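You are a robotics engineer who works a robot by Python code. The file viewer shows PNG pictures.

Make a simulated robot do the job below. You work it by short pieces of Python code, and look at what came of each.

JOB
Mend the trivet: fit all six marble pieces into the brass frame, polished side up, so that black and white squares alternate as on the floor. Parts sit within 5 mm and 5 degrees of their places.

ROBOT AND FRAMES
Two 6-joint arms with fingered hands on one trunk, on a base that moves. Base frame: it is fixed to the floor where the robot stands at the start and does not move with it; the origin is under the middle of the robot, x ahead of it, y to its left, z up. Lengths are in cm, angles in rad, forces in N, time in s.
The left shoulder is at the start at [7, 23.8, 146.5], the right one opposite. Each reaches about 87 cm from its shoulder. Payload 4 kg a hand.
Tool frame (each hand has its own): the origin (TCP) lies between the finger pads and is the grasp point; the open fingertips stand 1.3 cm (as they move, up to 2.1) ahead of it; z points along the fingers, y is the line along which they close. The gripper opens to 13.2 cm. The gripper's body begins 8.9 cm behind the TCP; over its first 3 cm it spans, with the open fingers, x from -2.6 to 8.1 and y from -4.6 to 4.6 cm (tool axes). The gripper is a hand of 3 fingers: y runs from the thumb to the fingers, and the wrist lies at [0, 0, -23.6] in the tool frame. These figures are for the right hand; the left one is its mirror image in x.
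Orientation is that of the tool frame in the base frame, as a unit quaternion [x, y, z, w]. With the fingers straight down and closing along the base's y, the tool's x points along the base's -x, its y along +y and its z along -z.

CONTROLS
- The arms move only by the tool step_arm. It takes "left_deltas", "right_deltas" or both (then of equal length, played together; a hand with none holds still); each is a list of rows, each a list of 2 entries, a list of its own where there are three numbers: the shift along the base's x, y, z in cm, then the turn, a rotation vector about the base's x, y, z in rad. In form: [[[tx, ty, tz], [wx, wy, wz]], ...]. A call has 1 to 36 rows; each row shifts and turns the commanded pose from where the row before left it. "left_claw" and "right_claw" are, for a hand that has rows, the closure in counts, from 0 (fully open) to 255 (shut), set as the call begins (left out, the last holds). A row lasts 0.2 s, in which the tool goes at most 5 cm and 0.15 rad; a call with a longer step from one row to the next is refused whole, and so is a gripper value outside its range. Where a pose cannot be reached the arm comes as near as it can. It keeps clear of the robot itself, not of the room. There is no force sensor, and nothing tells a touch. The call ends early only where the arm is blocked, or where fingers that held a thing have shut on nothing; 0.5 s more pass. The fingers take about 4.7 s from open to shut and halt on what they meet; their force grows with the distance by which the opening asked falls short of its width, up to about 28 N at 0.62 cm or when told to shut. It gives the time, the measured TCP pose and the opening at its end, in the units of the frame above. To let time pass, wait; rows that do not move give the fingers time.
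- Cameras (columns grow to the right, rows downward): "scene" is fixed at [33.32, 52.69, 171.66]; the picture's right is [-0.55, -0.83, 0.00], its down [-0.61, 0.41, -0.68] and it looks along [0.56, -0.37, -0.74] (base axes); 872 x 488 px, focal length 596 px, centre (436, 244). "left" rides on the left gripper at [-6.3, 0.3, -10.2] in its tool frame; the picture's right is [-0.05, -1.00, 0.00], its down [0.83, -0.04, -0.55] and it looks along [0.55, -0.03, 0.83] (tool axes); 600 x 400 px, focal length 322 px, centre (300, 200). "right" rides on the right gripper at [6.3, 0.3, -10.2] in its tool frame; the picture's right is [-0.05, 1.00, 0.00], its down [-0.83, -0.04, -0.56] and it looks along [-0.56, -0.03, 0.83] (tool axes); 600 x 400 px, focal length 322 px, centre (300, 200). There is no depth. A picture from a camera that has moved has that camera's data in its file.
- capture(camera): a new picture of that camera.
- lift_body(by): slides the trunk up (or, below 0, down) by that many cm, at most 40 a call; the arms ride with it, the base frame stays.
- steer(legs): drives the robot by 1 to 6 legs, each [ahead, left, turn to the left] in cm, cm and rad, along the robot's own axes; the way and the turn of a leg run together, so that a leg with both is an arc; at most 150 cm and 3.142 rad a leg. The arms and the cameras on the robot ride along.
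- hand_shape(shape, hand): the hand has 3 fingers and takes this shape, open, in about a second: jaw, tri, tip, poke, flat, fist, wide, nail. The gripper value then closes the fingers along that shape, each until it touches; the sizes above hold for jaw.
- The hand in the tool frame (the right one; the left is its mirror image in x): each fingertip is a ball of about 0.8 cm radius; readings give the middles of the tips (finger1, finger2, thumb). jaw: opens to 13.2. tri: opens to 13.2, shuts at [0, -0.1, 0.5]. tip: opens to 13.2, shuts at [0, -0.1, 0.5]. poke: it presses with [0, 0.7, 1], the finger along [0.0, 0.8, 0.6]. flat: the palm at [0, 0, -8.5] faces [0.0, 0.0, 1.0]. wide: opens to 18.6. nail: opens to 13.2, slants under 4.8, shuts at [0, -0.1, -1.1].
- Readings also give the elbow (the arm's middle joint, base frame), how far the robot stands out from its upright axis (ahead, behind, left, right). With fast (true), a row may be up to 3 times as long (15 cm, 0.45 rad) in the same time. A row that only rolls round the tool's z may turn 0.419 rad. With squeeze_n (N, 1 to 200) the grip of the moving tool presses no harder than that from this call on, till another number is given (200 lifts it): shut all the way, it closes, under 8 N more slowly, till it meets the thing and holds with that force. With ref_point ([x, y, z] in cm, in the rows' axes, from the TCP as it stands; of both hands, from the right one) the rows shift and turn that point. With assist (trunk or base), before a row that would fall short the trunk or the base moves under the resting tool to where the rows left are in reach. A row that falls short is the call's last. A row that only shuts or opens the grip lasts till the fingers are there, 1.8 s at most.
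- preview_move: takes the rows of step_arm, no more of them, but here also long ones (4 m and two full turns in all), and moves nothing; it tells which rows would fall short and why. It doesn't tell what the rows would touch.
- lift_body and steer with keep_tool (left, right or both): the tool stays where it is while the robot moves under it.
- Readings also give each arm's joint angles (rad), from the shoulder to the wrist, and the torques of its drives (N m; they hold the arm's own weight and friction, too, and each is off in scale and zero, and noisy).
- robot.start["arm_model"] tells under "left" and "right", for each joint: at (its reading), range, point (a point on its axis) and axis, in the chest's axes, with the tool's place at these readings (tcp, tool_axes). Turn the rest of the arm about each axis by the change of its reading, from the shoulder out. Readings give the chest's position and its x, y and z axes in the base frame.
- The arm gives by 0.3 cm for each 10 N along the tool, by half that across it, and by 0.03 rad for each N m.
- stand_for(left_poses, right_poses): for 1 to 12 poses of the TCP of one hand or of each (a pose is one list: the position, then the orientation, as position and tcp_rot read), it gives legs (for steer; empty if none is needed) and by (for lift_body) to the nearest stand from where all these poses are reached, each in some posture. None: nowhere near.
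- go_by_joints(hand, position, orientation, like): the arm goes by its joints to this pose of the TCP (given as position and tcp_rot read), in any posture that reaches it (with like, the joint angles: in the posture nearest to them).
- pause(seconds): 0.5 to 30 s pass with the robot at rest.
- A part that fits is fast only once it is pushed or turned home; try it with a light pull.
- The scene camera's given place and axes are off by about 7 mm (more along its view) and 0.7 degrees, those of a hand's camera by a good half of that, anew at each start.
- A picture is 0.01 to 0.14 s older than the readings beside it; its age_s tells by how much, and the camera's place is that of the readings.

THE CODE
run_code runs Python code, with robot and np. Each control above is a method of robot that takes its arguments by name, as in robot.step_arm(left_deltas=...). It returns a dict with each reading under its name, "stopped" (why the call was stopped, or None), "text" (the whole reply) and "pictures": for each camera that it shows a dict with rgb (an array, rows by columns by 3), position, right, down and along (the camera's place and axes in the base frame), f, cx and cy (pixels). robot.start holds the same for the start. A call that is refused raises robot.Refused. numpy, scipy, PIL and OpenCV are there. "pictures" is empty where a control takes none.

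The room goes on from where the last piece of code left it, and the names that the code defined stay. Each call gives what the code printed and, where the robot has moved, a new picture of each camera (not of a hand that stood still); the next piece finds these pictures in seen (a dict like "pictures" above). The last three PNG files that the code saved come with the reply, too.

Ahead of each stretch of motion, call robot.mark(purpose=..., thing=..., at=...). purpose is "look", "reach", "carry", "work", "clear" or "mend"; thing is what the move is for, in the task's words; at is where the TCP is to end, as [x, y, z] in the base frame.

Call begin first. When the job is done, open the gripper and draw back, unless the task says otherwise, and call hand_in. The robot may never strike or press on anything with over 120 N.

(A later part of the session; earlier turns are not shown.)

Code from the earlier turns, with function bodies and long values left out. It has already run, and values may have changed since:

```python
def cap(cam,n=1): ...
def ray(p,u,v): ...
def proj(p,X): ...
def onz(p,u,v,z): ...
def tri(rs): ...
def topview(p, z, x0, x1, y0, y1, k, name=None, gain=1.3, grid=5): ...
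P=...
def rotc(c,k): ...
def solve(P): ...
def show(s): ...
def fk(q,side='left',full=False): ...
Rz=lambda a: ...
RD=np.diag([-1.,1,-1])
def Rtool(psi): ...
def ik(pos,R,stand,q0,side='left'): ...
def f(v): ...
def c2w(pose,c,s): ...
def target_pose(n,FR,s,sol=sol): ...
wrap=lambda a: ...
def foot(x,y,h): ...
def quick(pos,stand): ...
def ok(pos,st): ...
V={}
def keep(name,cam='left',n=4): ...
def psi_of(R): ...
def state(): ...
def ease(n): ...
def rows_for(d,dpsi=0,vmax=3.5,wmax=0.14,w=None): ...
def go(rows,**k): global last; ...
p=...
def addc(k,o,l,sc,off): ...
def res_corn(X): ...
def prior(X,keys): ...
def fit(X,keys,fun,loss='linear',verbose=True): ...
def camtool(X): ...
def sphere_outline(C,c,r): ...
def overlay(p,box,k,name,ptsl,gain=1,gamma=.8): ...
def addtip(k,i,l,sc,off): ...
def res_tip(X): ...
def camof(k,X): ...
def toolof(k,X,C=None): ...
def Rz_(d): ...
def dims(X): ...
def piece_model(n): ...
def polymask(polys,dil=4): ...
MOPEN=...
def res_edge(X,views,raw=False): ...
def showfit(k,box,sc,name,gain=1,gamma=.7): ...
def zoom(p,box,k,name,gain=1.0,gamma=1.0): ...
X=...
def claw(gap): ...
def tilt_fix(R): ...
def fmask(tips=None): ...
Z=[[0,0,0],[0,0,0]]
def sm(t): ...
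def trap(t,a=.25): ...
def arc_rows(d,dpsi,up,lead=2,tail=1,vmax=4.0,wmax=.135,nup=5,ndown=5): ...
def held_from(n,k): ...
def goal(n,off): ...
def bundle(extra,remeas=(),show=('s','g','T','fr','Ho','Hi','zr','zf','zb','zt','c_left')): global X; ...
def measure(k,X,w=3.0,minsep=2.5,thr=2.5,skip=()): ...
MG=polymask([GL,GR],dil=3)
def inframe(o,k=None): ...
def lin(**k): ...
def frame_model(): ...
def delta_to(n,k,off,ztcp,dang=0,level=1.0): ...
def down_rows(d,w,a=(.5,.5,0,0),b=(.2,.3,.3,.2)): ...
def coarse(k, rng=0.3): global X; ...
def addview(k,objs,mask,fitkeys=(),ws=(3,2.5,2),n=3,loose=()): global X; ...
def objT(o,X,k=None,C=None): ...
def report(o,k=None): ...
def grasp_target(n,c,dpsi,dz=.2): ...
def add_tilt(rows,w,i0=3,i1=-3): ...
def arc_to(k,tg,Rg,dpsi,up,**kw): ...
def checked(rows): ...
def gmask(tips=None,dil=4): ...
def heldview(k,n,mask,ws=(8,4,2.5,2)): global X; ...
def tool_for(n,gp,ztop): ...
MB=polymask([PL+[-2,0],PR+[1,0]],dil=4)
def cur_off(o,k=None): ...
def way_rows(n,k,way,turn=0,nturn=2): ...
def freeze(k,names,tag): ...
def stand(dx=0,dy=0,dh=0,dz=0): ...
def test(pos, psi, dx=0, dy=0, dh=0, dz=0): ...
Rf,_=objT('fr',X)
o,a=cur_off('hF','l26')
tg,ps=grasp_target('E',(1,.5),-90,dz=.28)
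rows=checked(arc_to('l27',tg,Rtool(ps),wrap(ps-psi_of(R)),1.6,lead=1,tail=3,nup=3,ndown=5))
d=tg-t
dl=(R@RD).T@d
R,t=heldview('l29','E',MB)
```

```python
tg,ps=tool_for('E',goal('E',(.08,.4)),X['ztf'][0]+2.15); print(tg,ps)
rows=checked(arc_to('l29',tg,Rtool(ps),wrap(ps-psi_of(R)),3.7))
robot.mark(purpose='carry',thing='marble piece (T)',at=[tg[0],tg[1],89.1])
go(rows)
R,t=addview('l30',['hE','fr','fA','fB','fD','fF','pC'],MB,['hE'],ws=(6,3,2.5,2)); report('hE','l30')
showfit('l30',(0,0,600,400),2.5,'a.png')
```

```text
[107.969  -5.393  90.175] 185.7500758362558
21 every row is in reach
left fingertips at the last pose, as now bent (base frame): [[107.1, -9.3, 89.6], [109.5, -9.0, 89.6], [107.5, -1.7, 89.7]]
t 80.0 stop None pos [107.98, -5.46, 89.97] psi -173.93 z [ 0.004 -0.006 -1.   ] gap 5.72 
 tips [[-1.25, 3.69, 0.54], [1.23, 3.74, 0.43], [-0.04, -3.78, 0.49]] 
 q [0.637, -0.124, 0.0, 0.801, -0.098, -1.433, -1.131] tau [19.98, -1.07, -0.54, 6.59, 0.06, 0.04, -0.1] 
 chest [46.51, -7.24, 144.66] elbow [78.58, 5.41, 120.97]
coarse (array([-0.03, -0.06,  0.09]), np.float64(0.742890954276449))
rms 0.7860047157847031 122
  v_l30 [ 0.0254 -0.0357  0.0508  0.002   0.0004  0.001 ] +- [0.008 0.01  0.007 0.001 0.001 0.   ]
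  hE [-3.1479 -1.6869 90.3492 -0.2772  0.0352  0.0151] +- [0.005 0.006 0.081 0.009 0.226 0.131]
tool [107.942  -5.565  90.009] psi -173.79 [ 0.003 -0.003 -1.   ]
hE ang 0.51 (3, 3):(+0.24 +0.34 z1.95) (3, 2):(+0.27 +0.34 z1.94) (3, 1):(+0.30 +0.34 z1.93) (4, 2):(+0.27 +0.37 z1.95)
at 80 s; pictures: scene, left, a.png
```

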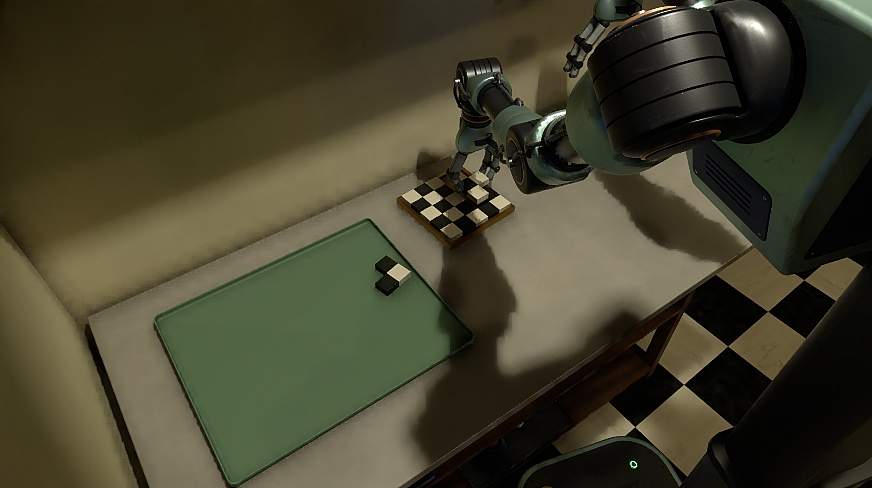

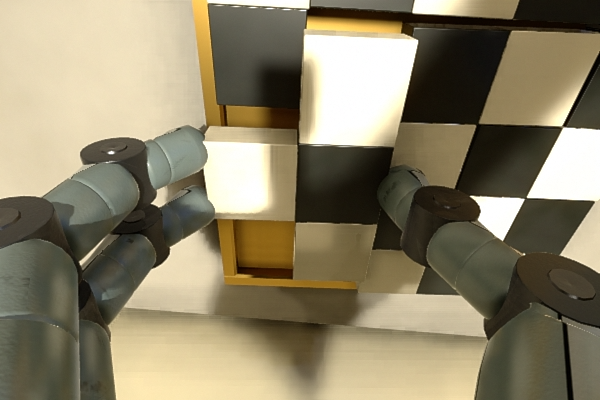

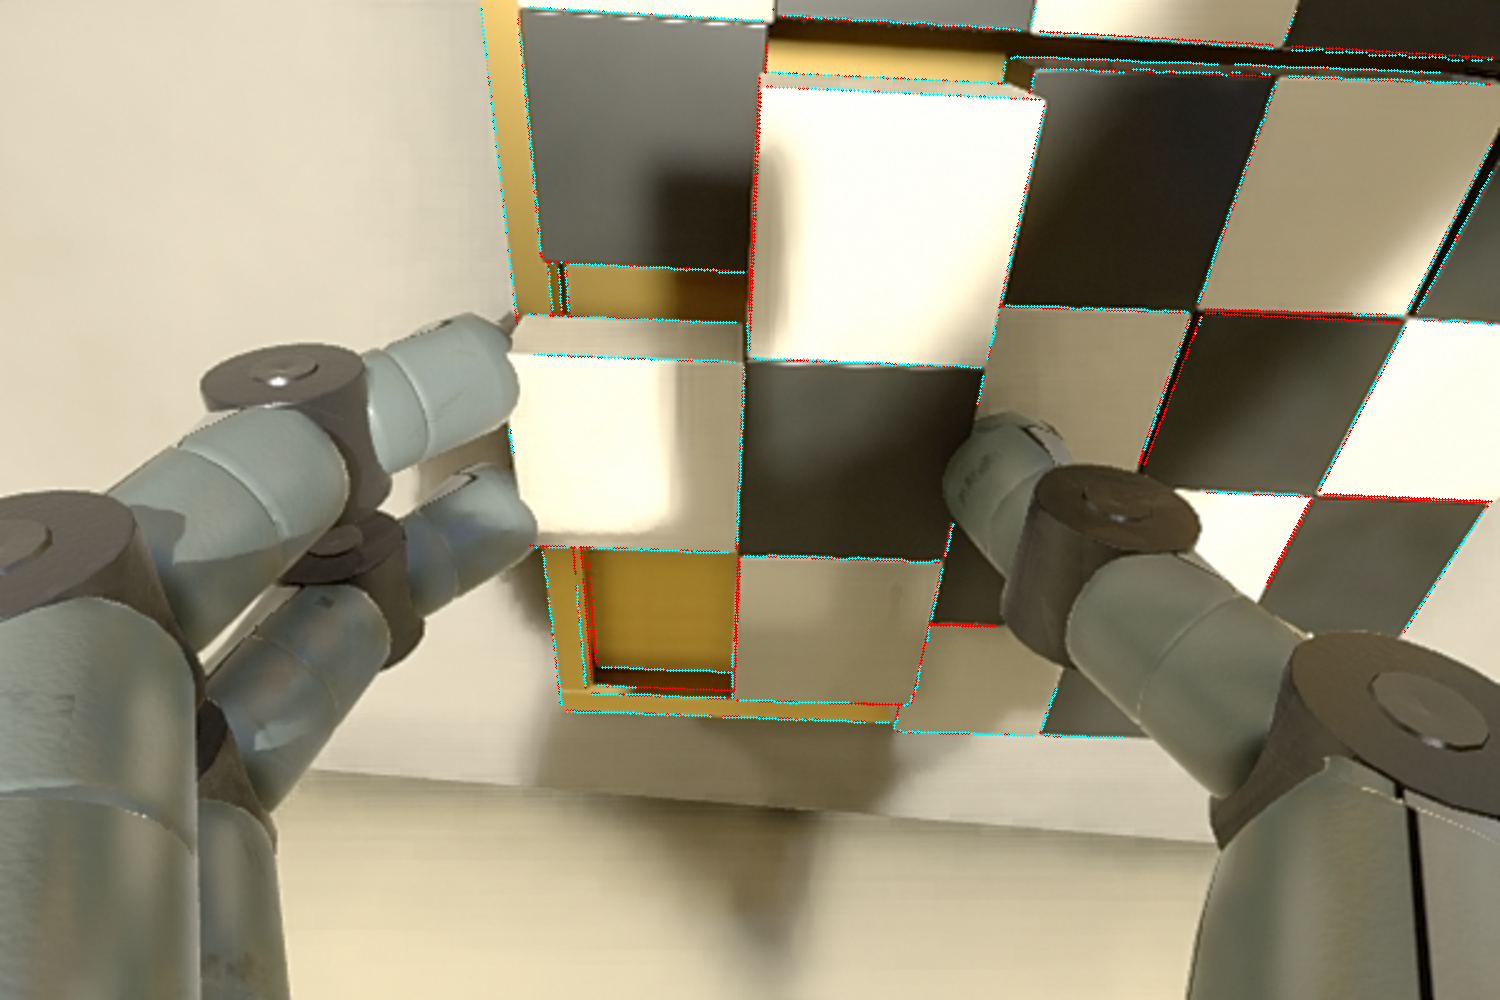

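```python
go(way_rows('E','l30',[(.07,.3,1.82),(.03,.24,1.52),(.02,.1,1.22),(-.13,-.14,1.19)],turn=-.25,nturn=1))
R,t=addview('l31',['hE','fr','fA','fB','fD','fF','pC'],MB,['hE','fF'],ws=(4,3,2.5,2)); report('hE','l31'); report('fF')
showfit('l31',(0,0,600,400),2.5,'a.png')
```

```text
t 81.2 stop None pos [107.33, -5.17, 89.34] psi -174.38 z [ 0.01  0.   -1.  ] gap 5.72 
 tips [[-1.25, 3.69, 0.54], [1.23, 3.74, 0.43], [-0.04, -3.78, 0.49]] 
 q [0.609, -0.124, 0.0, 0.826, -0.108, -1.429, -1.14] tau [18.97, -0.92, -0.49, 6.51, -0.06, -0.1, -0.12] 
 chest [46.52, -7.25, 144.66] elbow [77.47, 5.55, 120.32]
coarse (array([ 0.09, -0.06,  0.03]), np.float64(0.7221278319357284))
rms 0.7450168372861724 124
  v_l31 [ 0.1345 -0.0244  0.0291 -0.0004  0.0011 -0.0004] +- [0.008 0.008 0.007 0.001 0.001 0.   ]
  hE [-3.1471 -1.6827 90.3363 -0.2691  0.0576  0.1452] +- [0.005 0.006 0.081 0.01  0.223 0.162]
  fF [103.5573   2.4116   6.9064] +- [0.006 0.006 0.094]
tool [107.407  -5.23   89.377] psi -174.25 [ 0.007  0.003 -1.   ]
hE ang 0.04 (3, 3):(-0.13 -0.13 z1.35) (3, 2):(-0.13 -0.13 z1.32) (3, 1):(-0.13 -0.13 z1.29) (4, 2):(-0.13 -0.13 z1.31)
fF ang 0.86 (1, 1):(-0.05 +0.09 z0.00) (2, 1):(-0.05 +0.14 z0.00) (2, 2):(-0.09 +0.14 z0.00) (2, 3):(-0.14 +0.14 z0.00)
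at 81 s; pictures: scene, left, a.png
```

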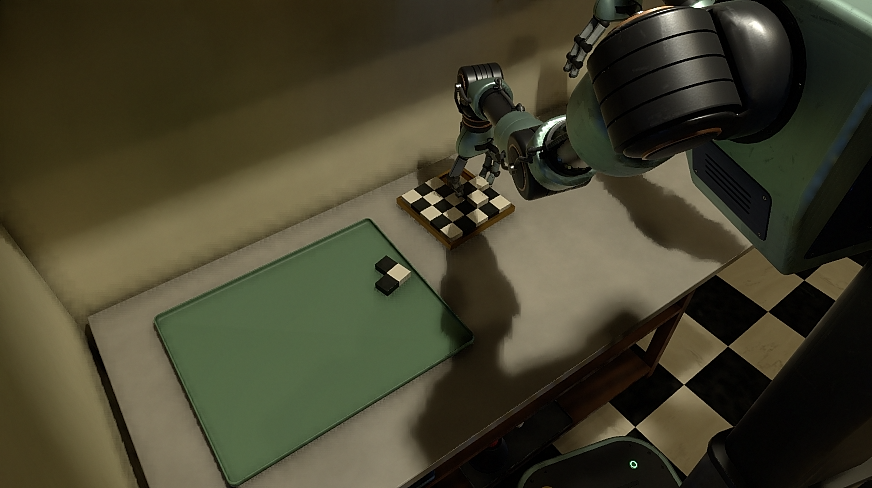

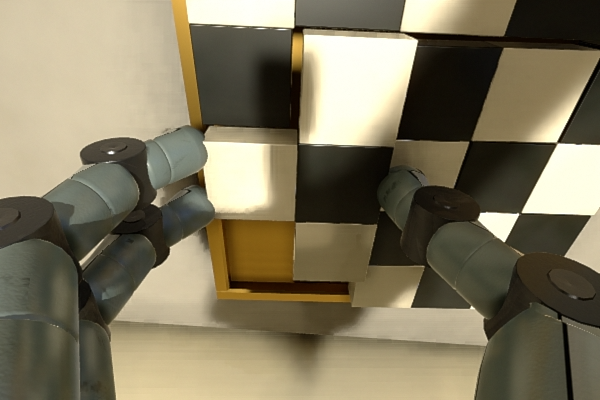

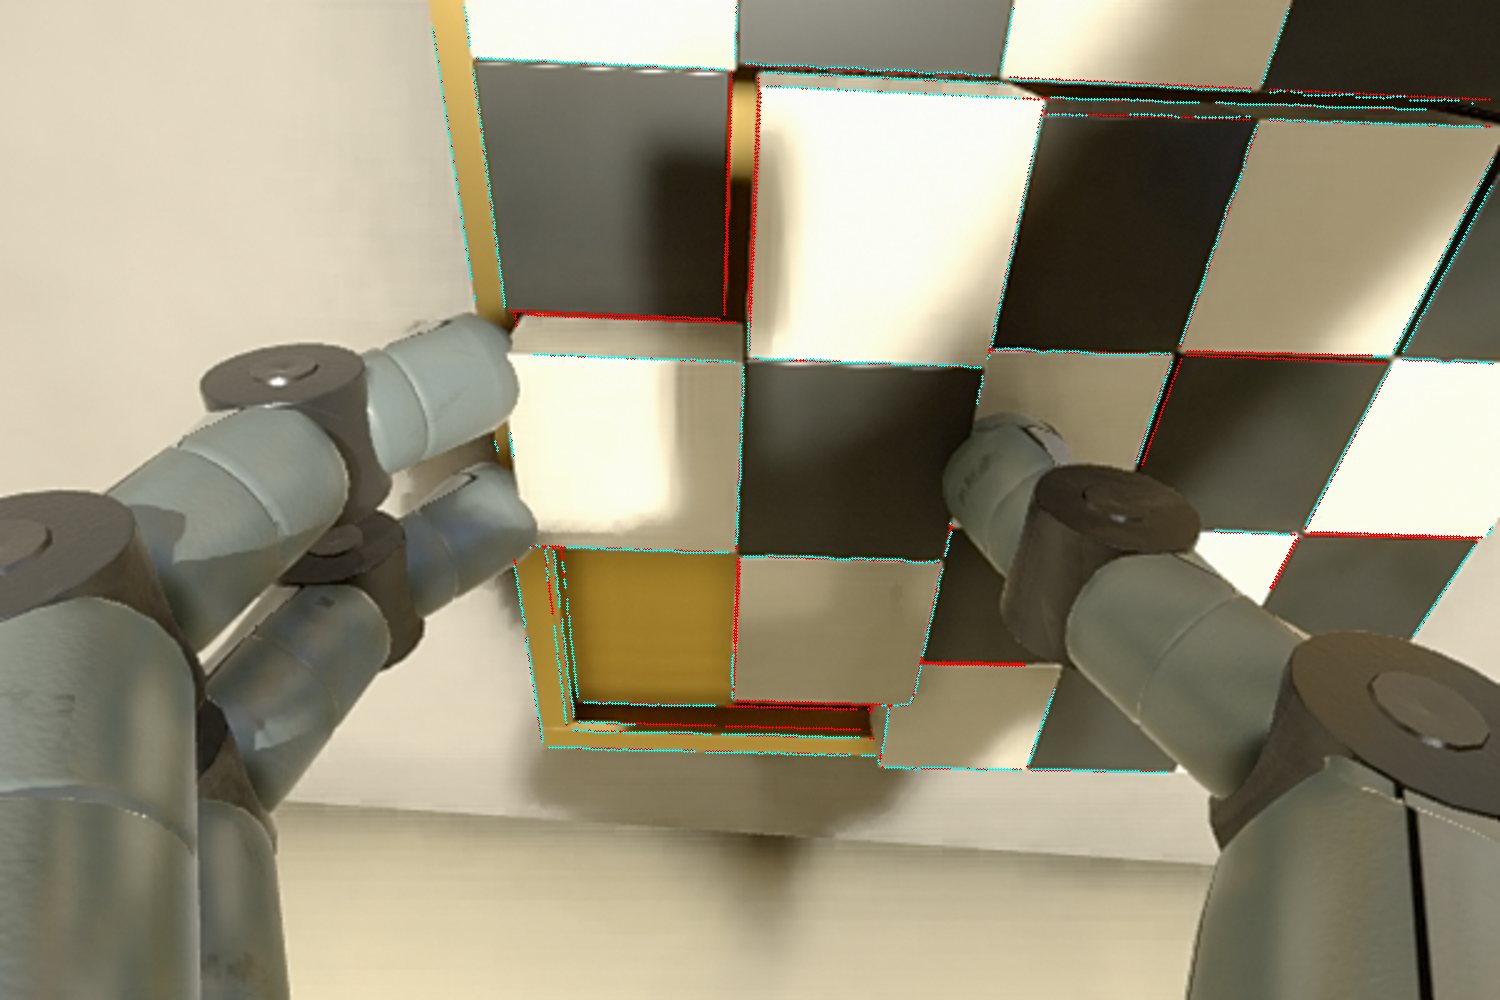

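```python
go([[(Rf@[.01,0,-.16]).tolist(),[0,0,0]]])
R,t=addview('l32',['hE','fr','fA','fB','fD','fF','pC'],MB,['hE','fF'],ws=(3,2.5,2)); report('hE','l32')
o,a=cur_off('hE','l32'); assert abs(o[0]+.1)<.1 and abs(o[1]+.1)<.12
robot.mark(purpose='clear',thing='marble piece (T)',at=[107.4,-5.2,91])
go([Z],left_claw=claw(7.3))
X['wE']=np.r_[goal('E',o[:2]),X['ztf'][0],0,0]
R,t=addview('l33',['wE','fr','fA','fB','fD','fF','pC'],gmask(),['wE','fF'],ws=(6,3,2.5,2),loose=['wE']); report('wE'); report('fF')
showfit('l33',(0,0,600,400),2.5,'a.png')
```

```text
t 81.6 stop None pos [107.35, -5.21, 89.11] psi -174.38 z [ 0.008  0.002 -1.   ] gap 5.72 
 tips [[-1.25, 3.69, 0.54], [1.23, 3.74, 0.43], [-0.04, -3.78, 0.49]] 
 q [0.613, -0.126, 0.0, 0.813, -0.108, -1.421, -1.138] tau [19.46, -1.13, -0.46, 6.91, 0.0, 0.02, -0.1] 
 chest [46.53, -7.25, 144.66] elbow [77.67, 5.3, 120.3]
coarse (array([ 0.03, -0.03,  0.03]), np.float64(0.7207395774567764))
rms 0.6907749362232546 122
  v_l32 [ 0.0312 -0.0643  0.0139  0.0008  0.0005  0.001 ] +- [0.007 0.008 0.007 0.001 0.001 0.   ]
  hE [-3.1472 -1.6826 90.3042 -0.2776  0.0858  0.0021] +- [0.005 0.005 0.079 0.009 0.22  0.142]
  fF [103.5498   2.4161   6.8359] +- [0.005 0.006 0.088]
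tool [107.372  -5.255  89.165] psi -174.27 [ 0.006  0.004 -1.   ]
hE ang -0.01 (3, 3):(-0.11 -0.18 z1.13) (3, 2):(-0.11 -0.18 z1.11) (3, 1):(-0.11 -0.18 z1.09) (4, 2):(-0.11 -0.18 z1.10)
t 82.8 stop None pos [107.35, -5.01, 89.19] psi -174.38 z [ 0.008  0.002 -1.   ] gap 7.26 
 tips [[-1.18, 4.44, 0.5], [1.2, 4.38, 0.53], [-0.02, -4.67, 0.38]] 
 q [0.613, -0.124, 0.0, 0.817, -0.108, -1.422, -1.14] tau [17.28, -0.24, -0.42, 6.58, 0.04, -0.08, -0.13] 
 chest [46.5, -7.24, 144.66] elbow [77.67, 5.3, 120.3]
coarse (array([-0.  , -0.12,  0.12]), np.float64(0.7200217635409899))
rms 0.7949115002149588 128
  v_l33 [-0.0227 -0.0297  0.1594  0.0008 -0.0008  0.0017] +- [0.007 0.008 0.007 0.001 0.    0.   ]
  wE [110.3439  -3.2762 277.0161  87.802   -0.2623  -0.1371] +- [0.01  0.006 0.089 0.013 0.259 0.183]
  fF [103.5375   2.4324   7.0928] +- [0.005 0.005 0.077]
tool [107.385  -5.205  89.224] psi -174.27 [ 0.007  0.003 -1.   ]
wE ang 0.97 (3, 3):(-0.09 -0.18 z0.02) (3, 2):(-0.03 -0.17 z0.01) (3, 1):(+0.02 -0.17 z0.00) (4, 2):(-0.03 -0.12 z0.03)
fF ang 1.05 (1, 1):(-0.07 +0.07 z0.00) (2, 1):(-0.07 +0.13 z0.00) (2, 2):(-0.13 +0.13 z0.00) (2, 3):(-0.19 +0.13 z0.00)
at 83 s; pictures: scene, left, a.png
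```

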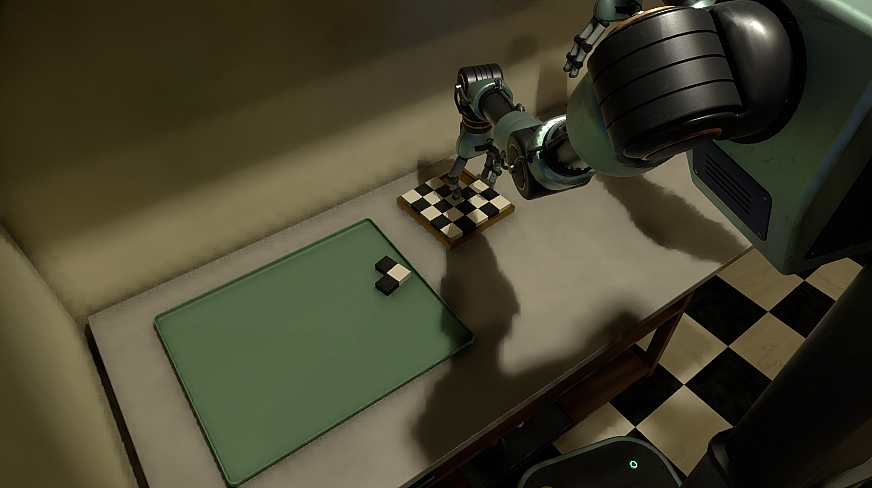

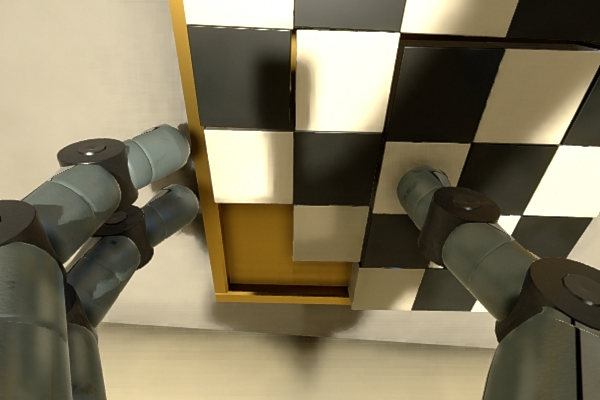

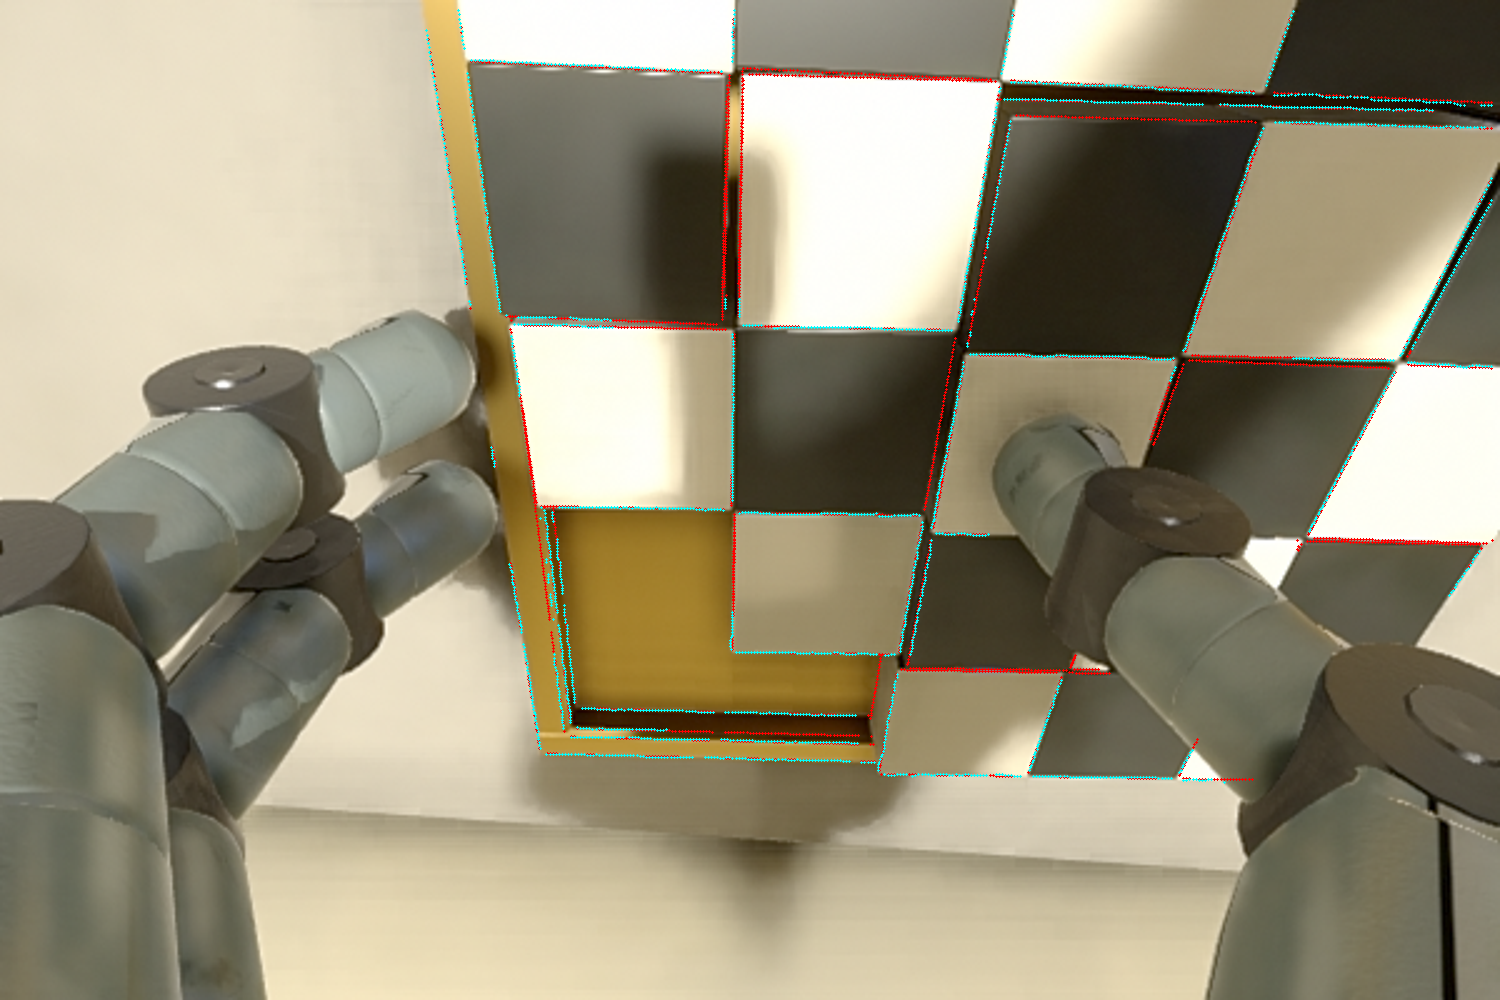

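```python
X['fE']=X['wE'][:3].copy()
tg,ps=grasp_target('C',(.08,0),-270,dz=.28); print(tg,ps)
pl=np.r_[c2w(goal('C',(0,0)),(.08,0),X['s'][0]),89.0]
test(pl,-174,dz=-5.5)
rows=checked(arc_to('l33',tg+[0,0,5.5],Rtool(ps),wrap(ps-psi_of(R)),tg[2]+5.5-t[2],lead=1,tail=0,nup=5,ndown=3))
print(ik(tg,Rtool(ps),stand(dz=-5.5),[.1,.5,0,1.6,.5,-1.7,-2.5]))
robot.mark(purpose='reach',thing='marble piece (small corner)',at=tg.tolist())
go(rows,left_claw=claw(4.9))
R,t=addview('l34',['pC','fr','fA','fB','fD','fF','fE'],gmask()); print(tg-t)
assert np.abs((tg-t)[:2]).max()<.4
last=robot.lift_body(by=float(tg[2]-t[2])); state()
R,t=addview('l35',['pC','fr','fA','fB','fD','fF','fE'],gmask()); print(tg-t,(R@RD).T@(tg-t))
```

```text
[96.136 21.993 87.286] -254.20625957844572
[111.124  -6.517  89.   ] -174 (0, 0, 0, -5.5) [ 0.81  -0.121  0.     0.628 -0.083 -1.445 -1.12 ] 0.0 every row is in reach
15 every row is in reach
left fingertips at the last pose, as now bent (base frame): [[91.6, 22.0, 92.2], [92.3, 19.7, 92.2], [100.6, 23.3, 92.3]]
(array([-0.012,  0.541,  0.   ,  1.646,  0.542, -1.626, -2.58 ]), np.float64(6.091096318884577e-14))
t 86.2 stop None pos [96.21, 22.12, 92.7] psi 105.53 z [-0.006 -0.001 -1.   ] gap 4.95 
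 tips [[-1.17, 3.18, 0.5], [1.17, 3.36, 0.53], [-0.06, -3.36, 0.43]] 
 q [-0.016, 0.546, 0.0, 1.658, 0.55, -1.634, -2.578] tau [7.29, 7.65, -0.4, 5.5, 0.05, 0.03, -0.09] 
 chest [46.45, -7.09, 144.61] elbow [65.08, 29.69, 117.16]
coarse (array([-0.15, -0.06,  0.12]), np.float64(0.7662981443504079))
rms 0.8028095095156584 106
  v_l34 [-0.0771 -0.0591  0.1259 -0.0007 -0.0023 -0.0008] +- [0.014 0.01  0.027 0.001 0.001 0.   ]
tool [96.019 22.065 92.735] psi 105.61 [-0.006 -0.002 -1.   ]
[ 0.117 -0.072 -5.448]
t 87.5 stop None pos [96.06, 22.15, 87.19] psi 105.53 z [-0.006 -0.001 -1.   ] gap 4.95 
 tips [[-1.17, 3.18, 0.5], [1.17, 3.36, 0.53], [-0.06, -3.36, 0.43]] 
 q [-0.016, 0.546, 0.0, 1.658, 0.55, -1.634, -2.576] tau [8.48, 6.83, -0.51, 5.54, -0.04, 0.06, -0.15] 
 chest [46.37, -7.14, 139.21] elbow [65.24, 29.89, 112.07]
coarse (array([-0.09, -0.12,  0.  ]), np.float64(0.6974095304451873))
rms 1.0412633836452683 42
  v_l35 [-0.0802 -0.1382 -0.0068  0.0028  0.0018 -0.0011] +- [0.014 0.012 0.018 0.001 0.001 0.001]
tool [95.993 22.048 87.265] psi 105.65 [-0.008  0.002 -1.   ]
[ 0.143 -0.055  0.021] [-0.091 -0.123  0.022]
at 87 s; pictures: scene, right, left
```

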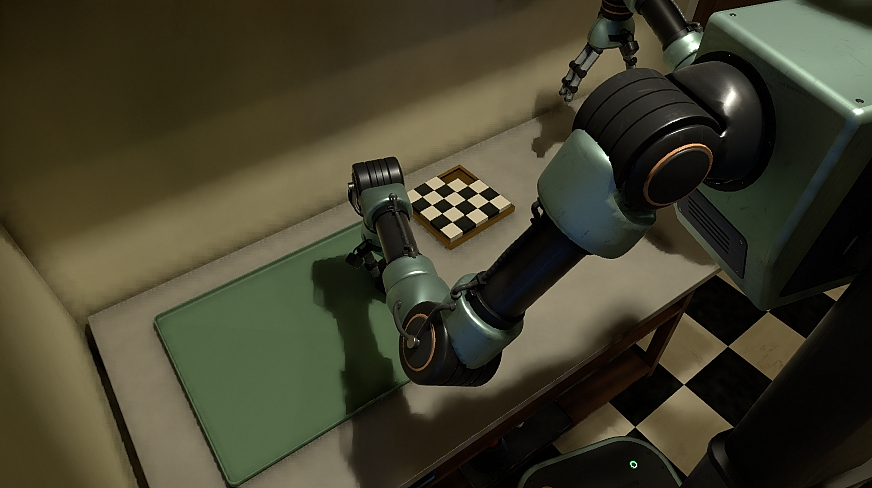

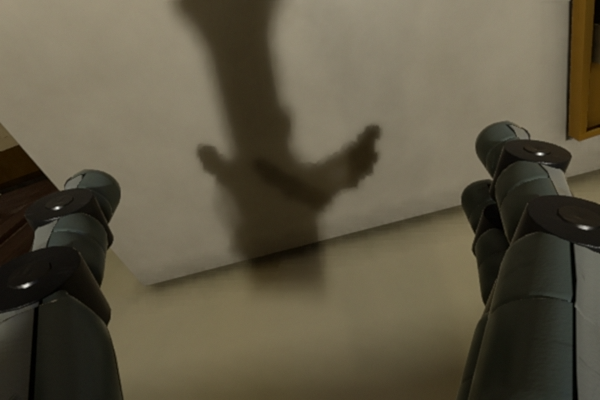

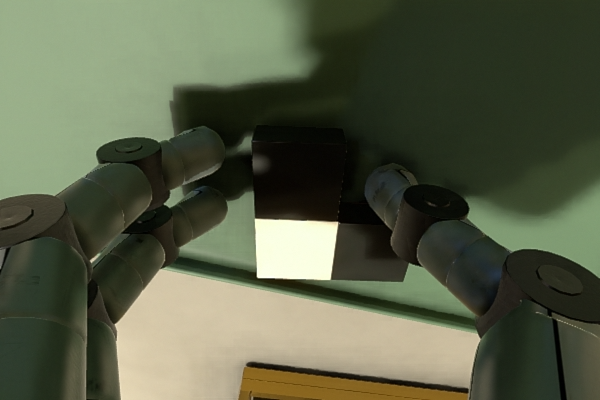

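```python
d=tg-t; d[2]=0.03
X['hC']=held_from('C','l35'); dl=(R@RD).T@d; X['hC'][[0,1,3]]-=dl
go([[d.tolist(),[0,0,0]]]+[Z]*4,left_claw=255,squeeze_n=16)
R,t=heldview('l36','C',MG); print(t)
assert 2.5<last['left_finger_gap']<3.2
tg,ps=tool_for('C',goal('C',(.25,.25)),X['ztf'][0]+2.3); print(tg,ps)
rows=checked(arc_to('l36',tg,Rtool(ps+.4),wrap(ps+.4-psi_of(R)),3.8))
robot.mark(purpose='carry',thing='marble piece (small corner)',at=[tg[0],tg[1],89.1])
go(rows)
R,t=addview('l37',['hC','fr','fA','fB','fD','fF','fE'],MG,['hC'],ws=(6,3,2.5,2)); report('hC','l37')
showfit('l37',(0,0,600,400),2.5,'a.png')
```

```text
t 88.9 stop None pos [96.25, 22.06, 87.35] psi 105.53 z [-0.006 -0.001 -1.   ] gap 2.65 
 tips [[-1.2, 2.24, 0.45], [1.22, 2.3, 0.48], [0.04, -2.19, 0.46]] 
 q [-0.01, 0.541, 0.0, 1.653, 0.545, -1.634, -2.58] tau [7.79, 7.0, -0.45, 5.48, 0.01, -0.05, -0.16] 
 chest [46.39, -7.15, 139.21] elbow [65.28, 29.5, 112.02]
rms 0.24597522512732165 12
  hC [  0.2811   0.0225 -89.4695  -0.228   -0.1098   0.0614] +- [0.018 0.025 0.382 0.036 0.439 0.33 ]
[96.191 22.01  87.337]
[111.421  -6.717  90.314] 185.51465800221857
17 every row is in reach
left fingertips at the last pose, as now bent (base frame): [[110.6, -9.1, 89.7], [112.9, -8.9, 89.7], [111.3, -4.5, 89.7]]
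t 93.3 stop None pos [111.37, -6.76, 90.32] psi -173.81 z [-0.008  0.004 -1.   ] gap 2.73 
 tips [[-1.18, 2.12, 0.49], [1.25, 2.19, 0.58], [0.03, -1.95, 0.45]] 
 q [0.808, -0.127, 0.0, 0.686, -0.091, -1.504, -1.117] tau [21.46, -0.88, -0.43, 6.78, -0.01, -0.03, -0.15] 
 chest [46.56, -7.21, 139.3] elbow [82.27, 4.27, 119.54]
coarse (array([ 0.09, -0.09,  0.  ]), np.float64(0.8018065183152816))
rms 0.7818301401080268 80
  v_l37 [ 0.0859 -0.1062 -0.0009  0.0002  0.0011 -0.001 ] +- [0.014 0.012 0.009 0.001 0.001 0.001]
  hC [  0.2661   0.0686 -89.8535  -0.1234  -0.6573  -1.4112] +- [0.016 0.008 0.148 0.032 0.266 0.253]
tool [111.448  -6.84   90.305] psi -173.87 [-0.01   0.006 -1.   ]
hC ang 0.26 (4, 3):(+0.40 +0.23 z2.40) (4, 4):(+0.38 +0.23 z2.29) (3, 4):(+0.39 +0.22 z2.35)
at 93 s; pictures: scene, left, a.png
```

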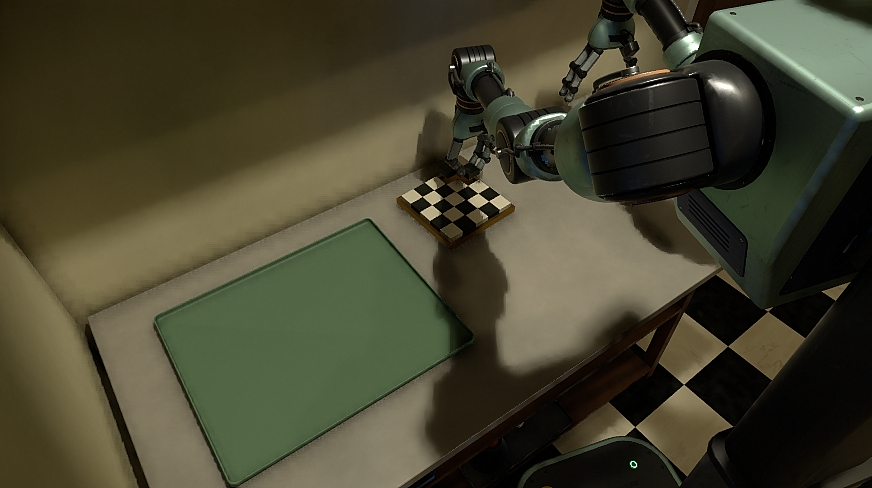

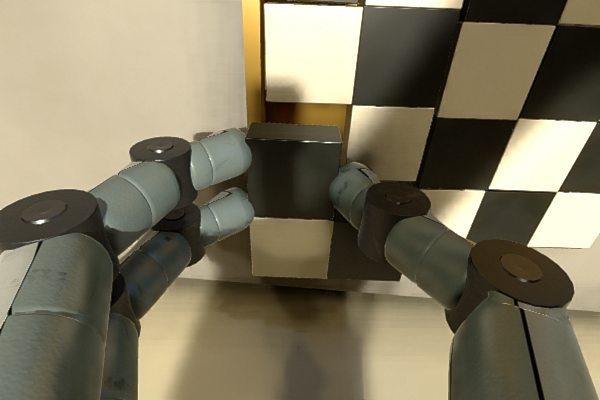

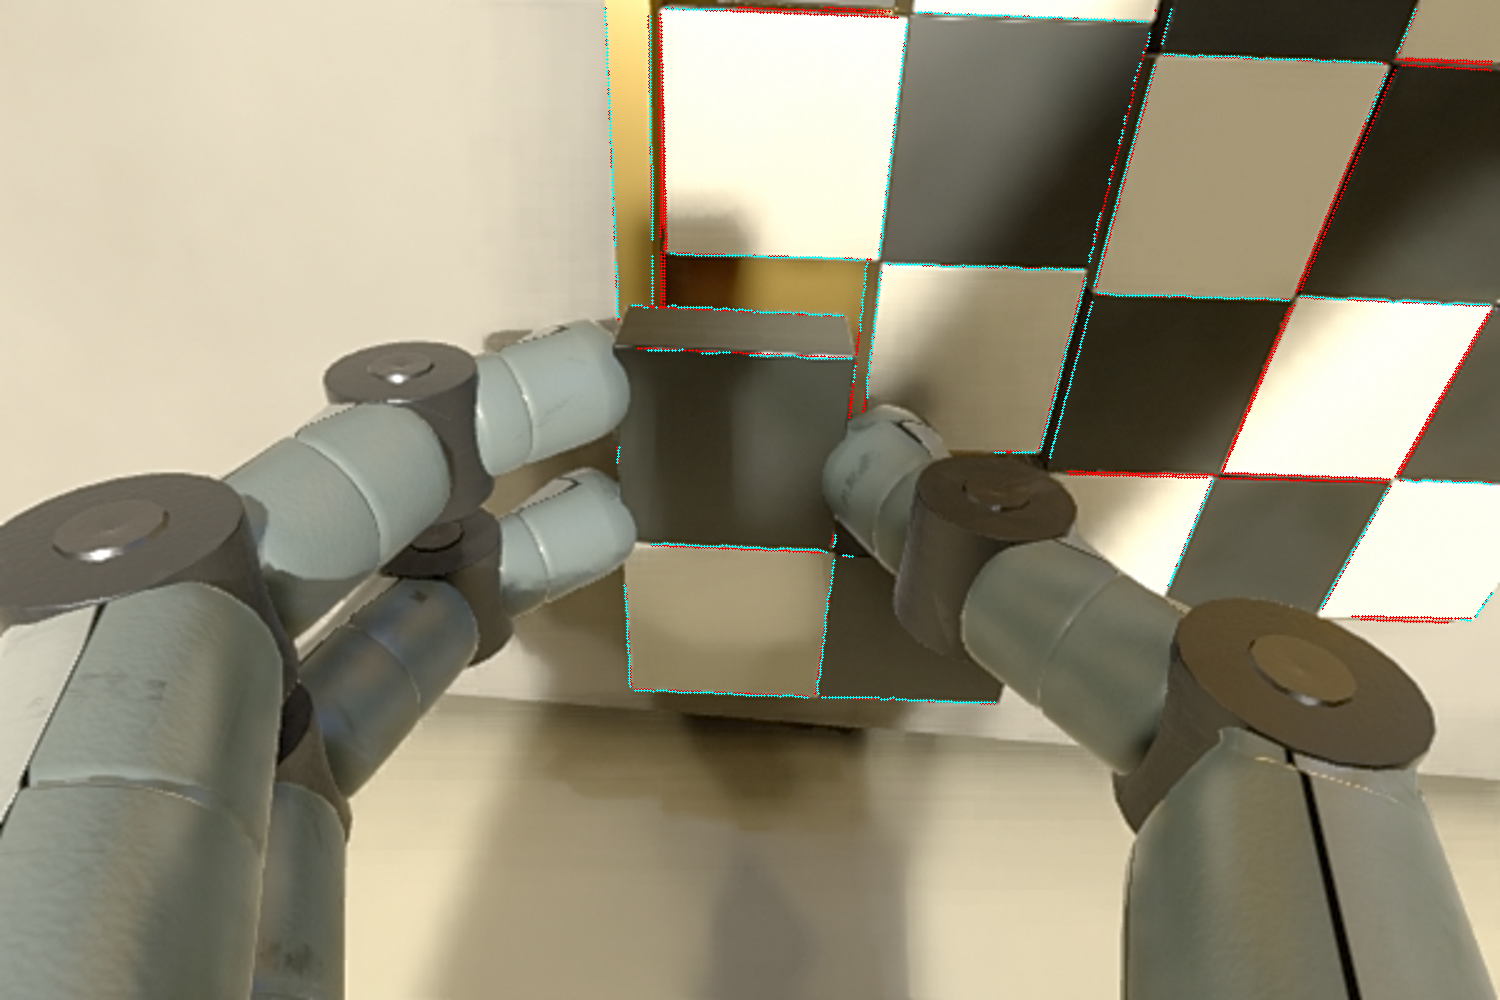

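```python
go(way_rows('C','l37',[(.25,.2,2.0),(.08,.15,1.55),(-.02,.11,1.23)]))
R,t=addview('l38',['hC','fr','fA','fB','fD','fF','fE'],MG,['hC'],ws=(4,3,2.5,2)); report('hC','l38')
```

```text
t 94.3 stop None pos [111.29, -6.42, 89.04] psi -173.81 z [-0.008  0.004 -1.   ] gap 2.73 
 tips [[-1.18, 2.12, 0.49], [1.25, 2.19, 0.58], [0.03, -1.95, 0.45]] 
 q [0.808, -0.12, 0.0, 0.649, -0.086, -1.466, -1.121] tau [20.43, -0.42, -0.42, 6.89, 0.0, -0.15, -0.12] 
 chest [46.56, -7.21, 139.3] elbow [81.95, 4.19, 119.65]
coarse (array([ 0.06, -0.06,  0.15]), np.float64(0.8006988405914943))
rms 0.8369730454164763 80
  v_l38 [ 0.0338 -0.0791  0.0379  0.001  -0.0003 -0.0017] +- [0.012 0.011 0.008 0.001 0.001 0.001]
  hC [  0.278    0.0706 -89.813   -0.0957  -0.6508  -1.6087] +- [0.017 0.011 0.196 0.034 0.29  0.262]
tool [111.391  -6.454  89.186] psi -173.89 [-0.009  0.005 -1.   ]
hC ang 0.27 (4, 3):(+0.01 +0.20 z1.31) (4, 4):(-0.00 +0.20 z1.19) (3, 4):(-0.00 +0.18 z1.25)
at 94 s; pictures: scene, left
```

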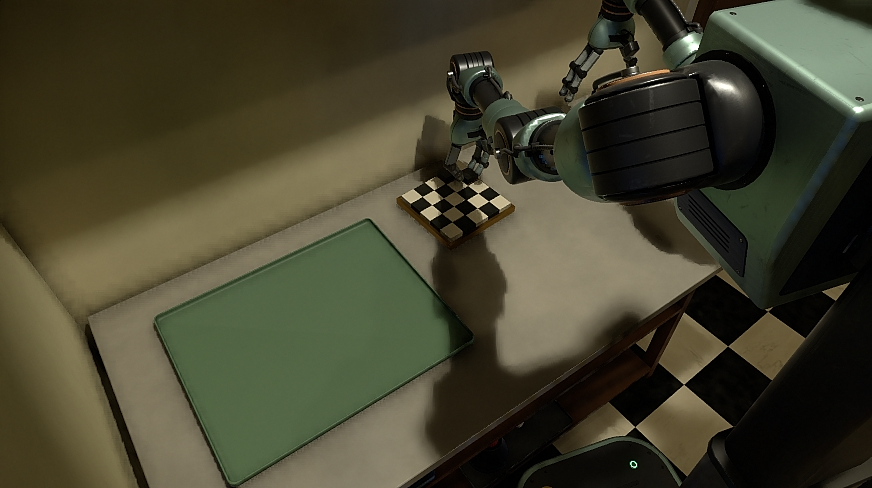

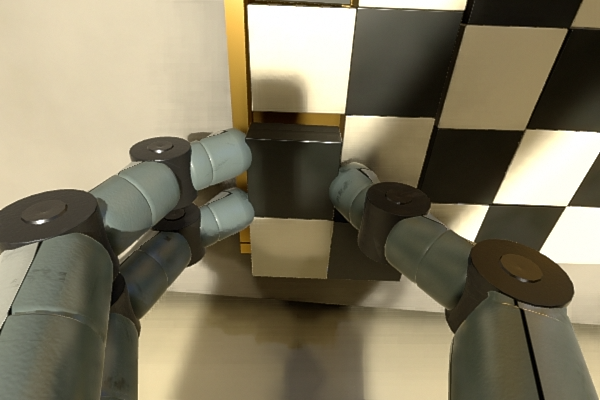

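```python
go([[(Rf@[-.03,-.11,0]).tolist(),[0,0,0]]])
R,t=addview('l39',['hC','fr','fA','fB','fD','fF','fE'],MG,['hC'],ws=(3,2.5,2)); report('hC','l39')
o,a=cur_off('hC','l39'); assert -.12<o[0]<.06 and -.03<o[1]<.15
robot.mark(purpose='clear',thing='marble piece (small corner)',at=[111.3,-6.4,91])
go([Z],left_claw=claw(4.7))
X['wC']=np.r_[goal('C',(0,0)),X['ztf'][0],0,0]
R,t=addview('l40',['wC','fr','fA','fB','fD','fF','fE'],gmask(),['wC'],ws=(6,3,2.5,2),loose=['wC']); report('wC')
showfit('l40',(0,0,600,400),2.5,'a.png')
```

```text
t 94.8 stop None pos [111.16, -6.3, 89.05] psi -173.81 z [-0.008  0.004 -1.   ] gap 2.73 
 tips [[-1.18, 2.12, 0.49], [1.25, 2.19, 0.58], [0.03, -1.95, 0.45]] 
 q [0.798, -0.12, 0.0, 0.668, -0.086, -1.477, -1.122] tau [21.05, -0.79, -0.52, 7.1, -0.02, -0.07, -0.14] 
 chest [46.56, -7.21, 139.3] elbow [81.77, 4.24, 119.0]
coarse (array([ 0.09, -0.09,  0.09]), np.float64(0.7987119392687444))
rms 0.913717342389091 88
  v_l39 [ 0.1412 -0.1023  0.049  -0.0004  0.0015  0.0005] +- [0.012 0.011 0.008 0.001 0.001 0.001]
  hC [  0.2704   0.0808 -89.6796  -0.1124  -0.7757  -1.5171] +- [0.015 0.006 0.122 0.03  0.246 0.245]
tool [111.233  -6.386  89.164] psi -173.87 [-0.01   0.006 -1.   ]
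hC ang 0.43 (4, 3):(-0.07 +0.06 z1.27) (4, 4):(-0.09 +0.06 z1.15) (3, 4):(-0.09 +0.03 z1.22)
t 96.0 stop None pos [111.12, -6.31, 89.0] psi -173.81 z [-0.008  0.004 -1.   ] gap 4.81 
 tips [[-1.15, 3.11, 0.48], [1.27, 3.09, 0.49], [0.0, -3.33, 0.43]] 
 q [0.796, -0.122, 0.0, 0.668, -0.087, -1.475, -1.122] tau [19.6, -0.36, -0.66, 6.47, 0.03, -0.09, -0.13] 
 chest [46.53, -7.21, 139.3] elbow [81.77, 4.24, 119.0]
coarse (array([ 0.12, -0.09,  0.09]), np.float64(0.7919666794512852))
rms 0.811598168209283 84
  v_l40 [ 0.1665 -0.1319  0.0444  0.0006  0.0004  0.0005] +- [0.01  0.01  0.007 0.001 0.001 0.   ]
  wC [110.6773  -6.4734  96.4558  87.7304  -0.4218  -0.3179] +- [0.069 0.033 0.284 0.134 0.39  0.786]
tool [111.192  -6.389  89.117] psi -173.85 [-0.008  0.005 -1.   ]
wC ang 0.41 (4, 3):(-0.08 -0.18 z-0.06) (4, 4):(-0.10 -0.18 z-0.04) (3, 4):(-0.10 -0.20 z-0.07)
at 96 s; pictures: scene, left, a.png
```

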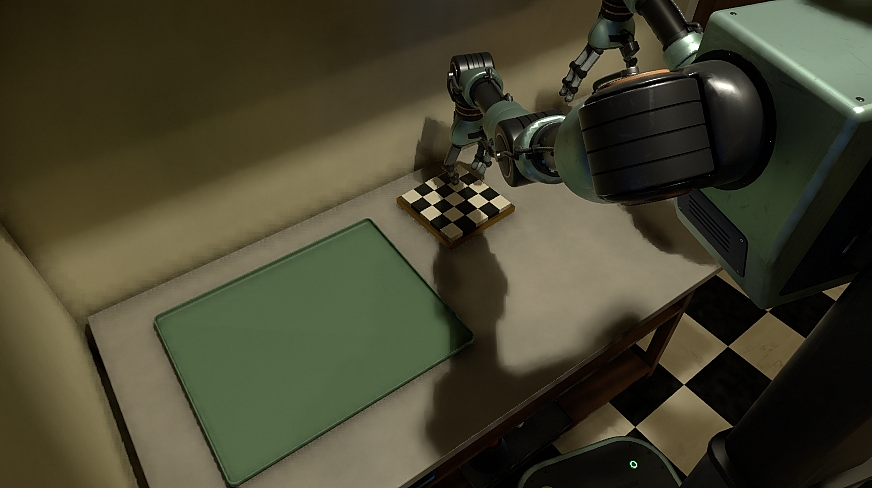

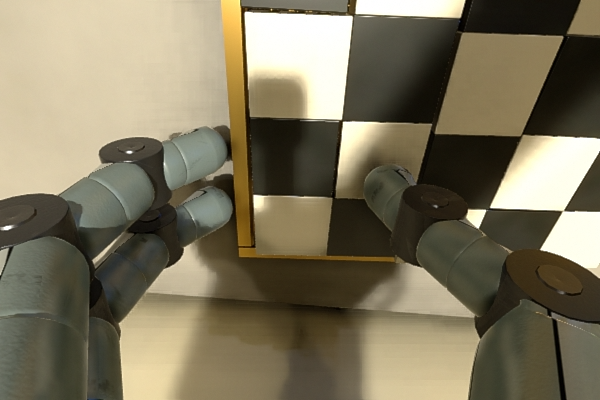

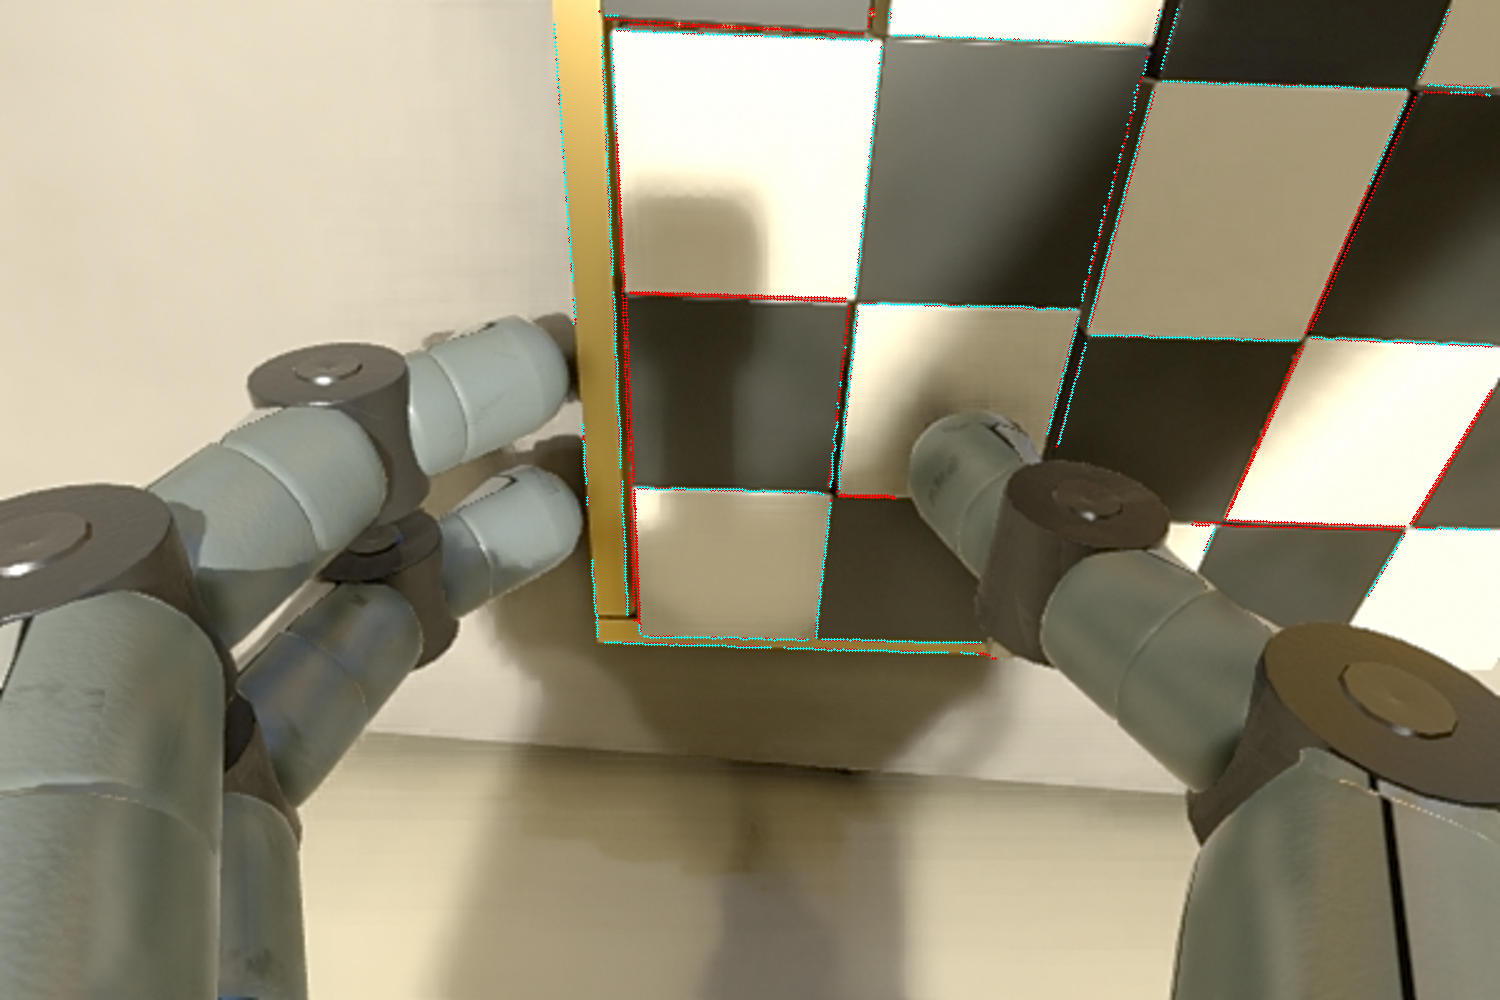

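```python
tg=np.array([101.3,1.5,98.0]); d=tg-t; N=8; i=np.arange(N+1)
pos=np.c_[sm((i-1)/(N-1))*d[0],sm((i-1)/(N-1))*d[1],sm(i/(N-2))*d[2]]
rows=checked([[a.tolist(),[0,0,0]] for a in np.diff(pos,axis=0)])
robot.mark(purpose='clear',thing='trivet',at=tg.tolist())
go(rows,left_claw=0)
X['fC']=X['wC'][:3].copy()
R,t=addview('l41',['fr']+['f'+n for n in P],MOPEN if last['left_finger_gap']>12.5 else gmask(),['f'+n for n in P],ws=(3,2.5,2))
for n in P: report('f'+n)
for n in P: X['w'+n]=np.r_[X['f'+n],X['ztf'][0],0,0]
V['l41']['objs']=['fr']+['w'+n for n in P]
p=keep('s41','scene'); p['objs']=V['l41']['objs']
measure('l41',X,w=2,minsep=1.8); X=fit(X,['w'+n for n in P],lambda Y:res_edge(Y,['l41']),loss='c')
for n in P: report('w'+n)
zoom(V['l41'],(100,0,500,300),3,'a.png',1,.8); zoom(p,(385,150,525,260),8,'b.png',1.3);
```

```text
8 left hand would fall short: row 8 (row 8: joint 5 at its end (1 is at the shoulder); short by 0.7 cm and 0.0 rad; the last pose is in reach with the trunk moved by 5.0 cm; with assist the robot looks for a place from which the rows are in reach)
left fingertips at the last pose, as now bent (base frame): [[100.5, -1.6, 97.5], [102.9, -1.3, 97.5], [101.0, 4.9, 97.6]]
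Traceback (most recent call last):
  File "code59", line 4, in <module>
    rows=checked([[a.tolist(),[0,0,0]] for a in np.diff(pos,axis=0)])
  File "code33", line 16, in checked
    pv=robot.preview_move(left_deltas=rows)['text']; print(len(rows),pv); assert pv.startswith('every'); return rows
                                                                                 ~~~~~~~~~~~~~^^^^^^^^^
AssertionError
at 96 s; pictures: scene
```

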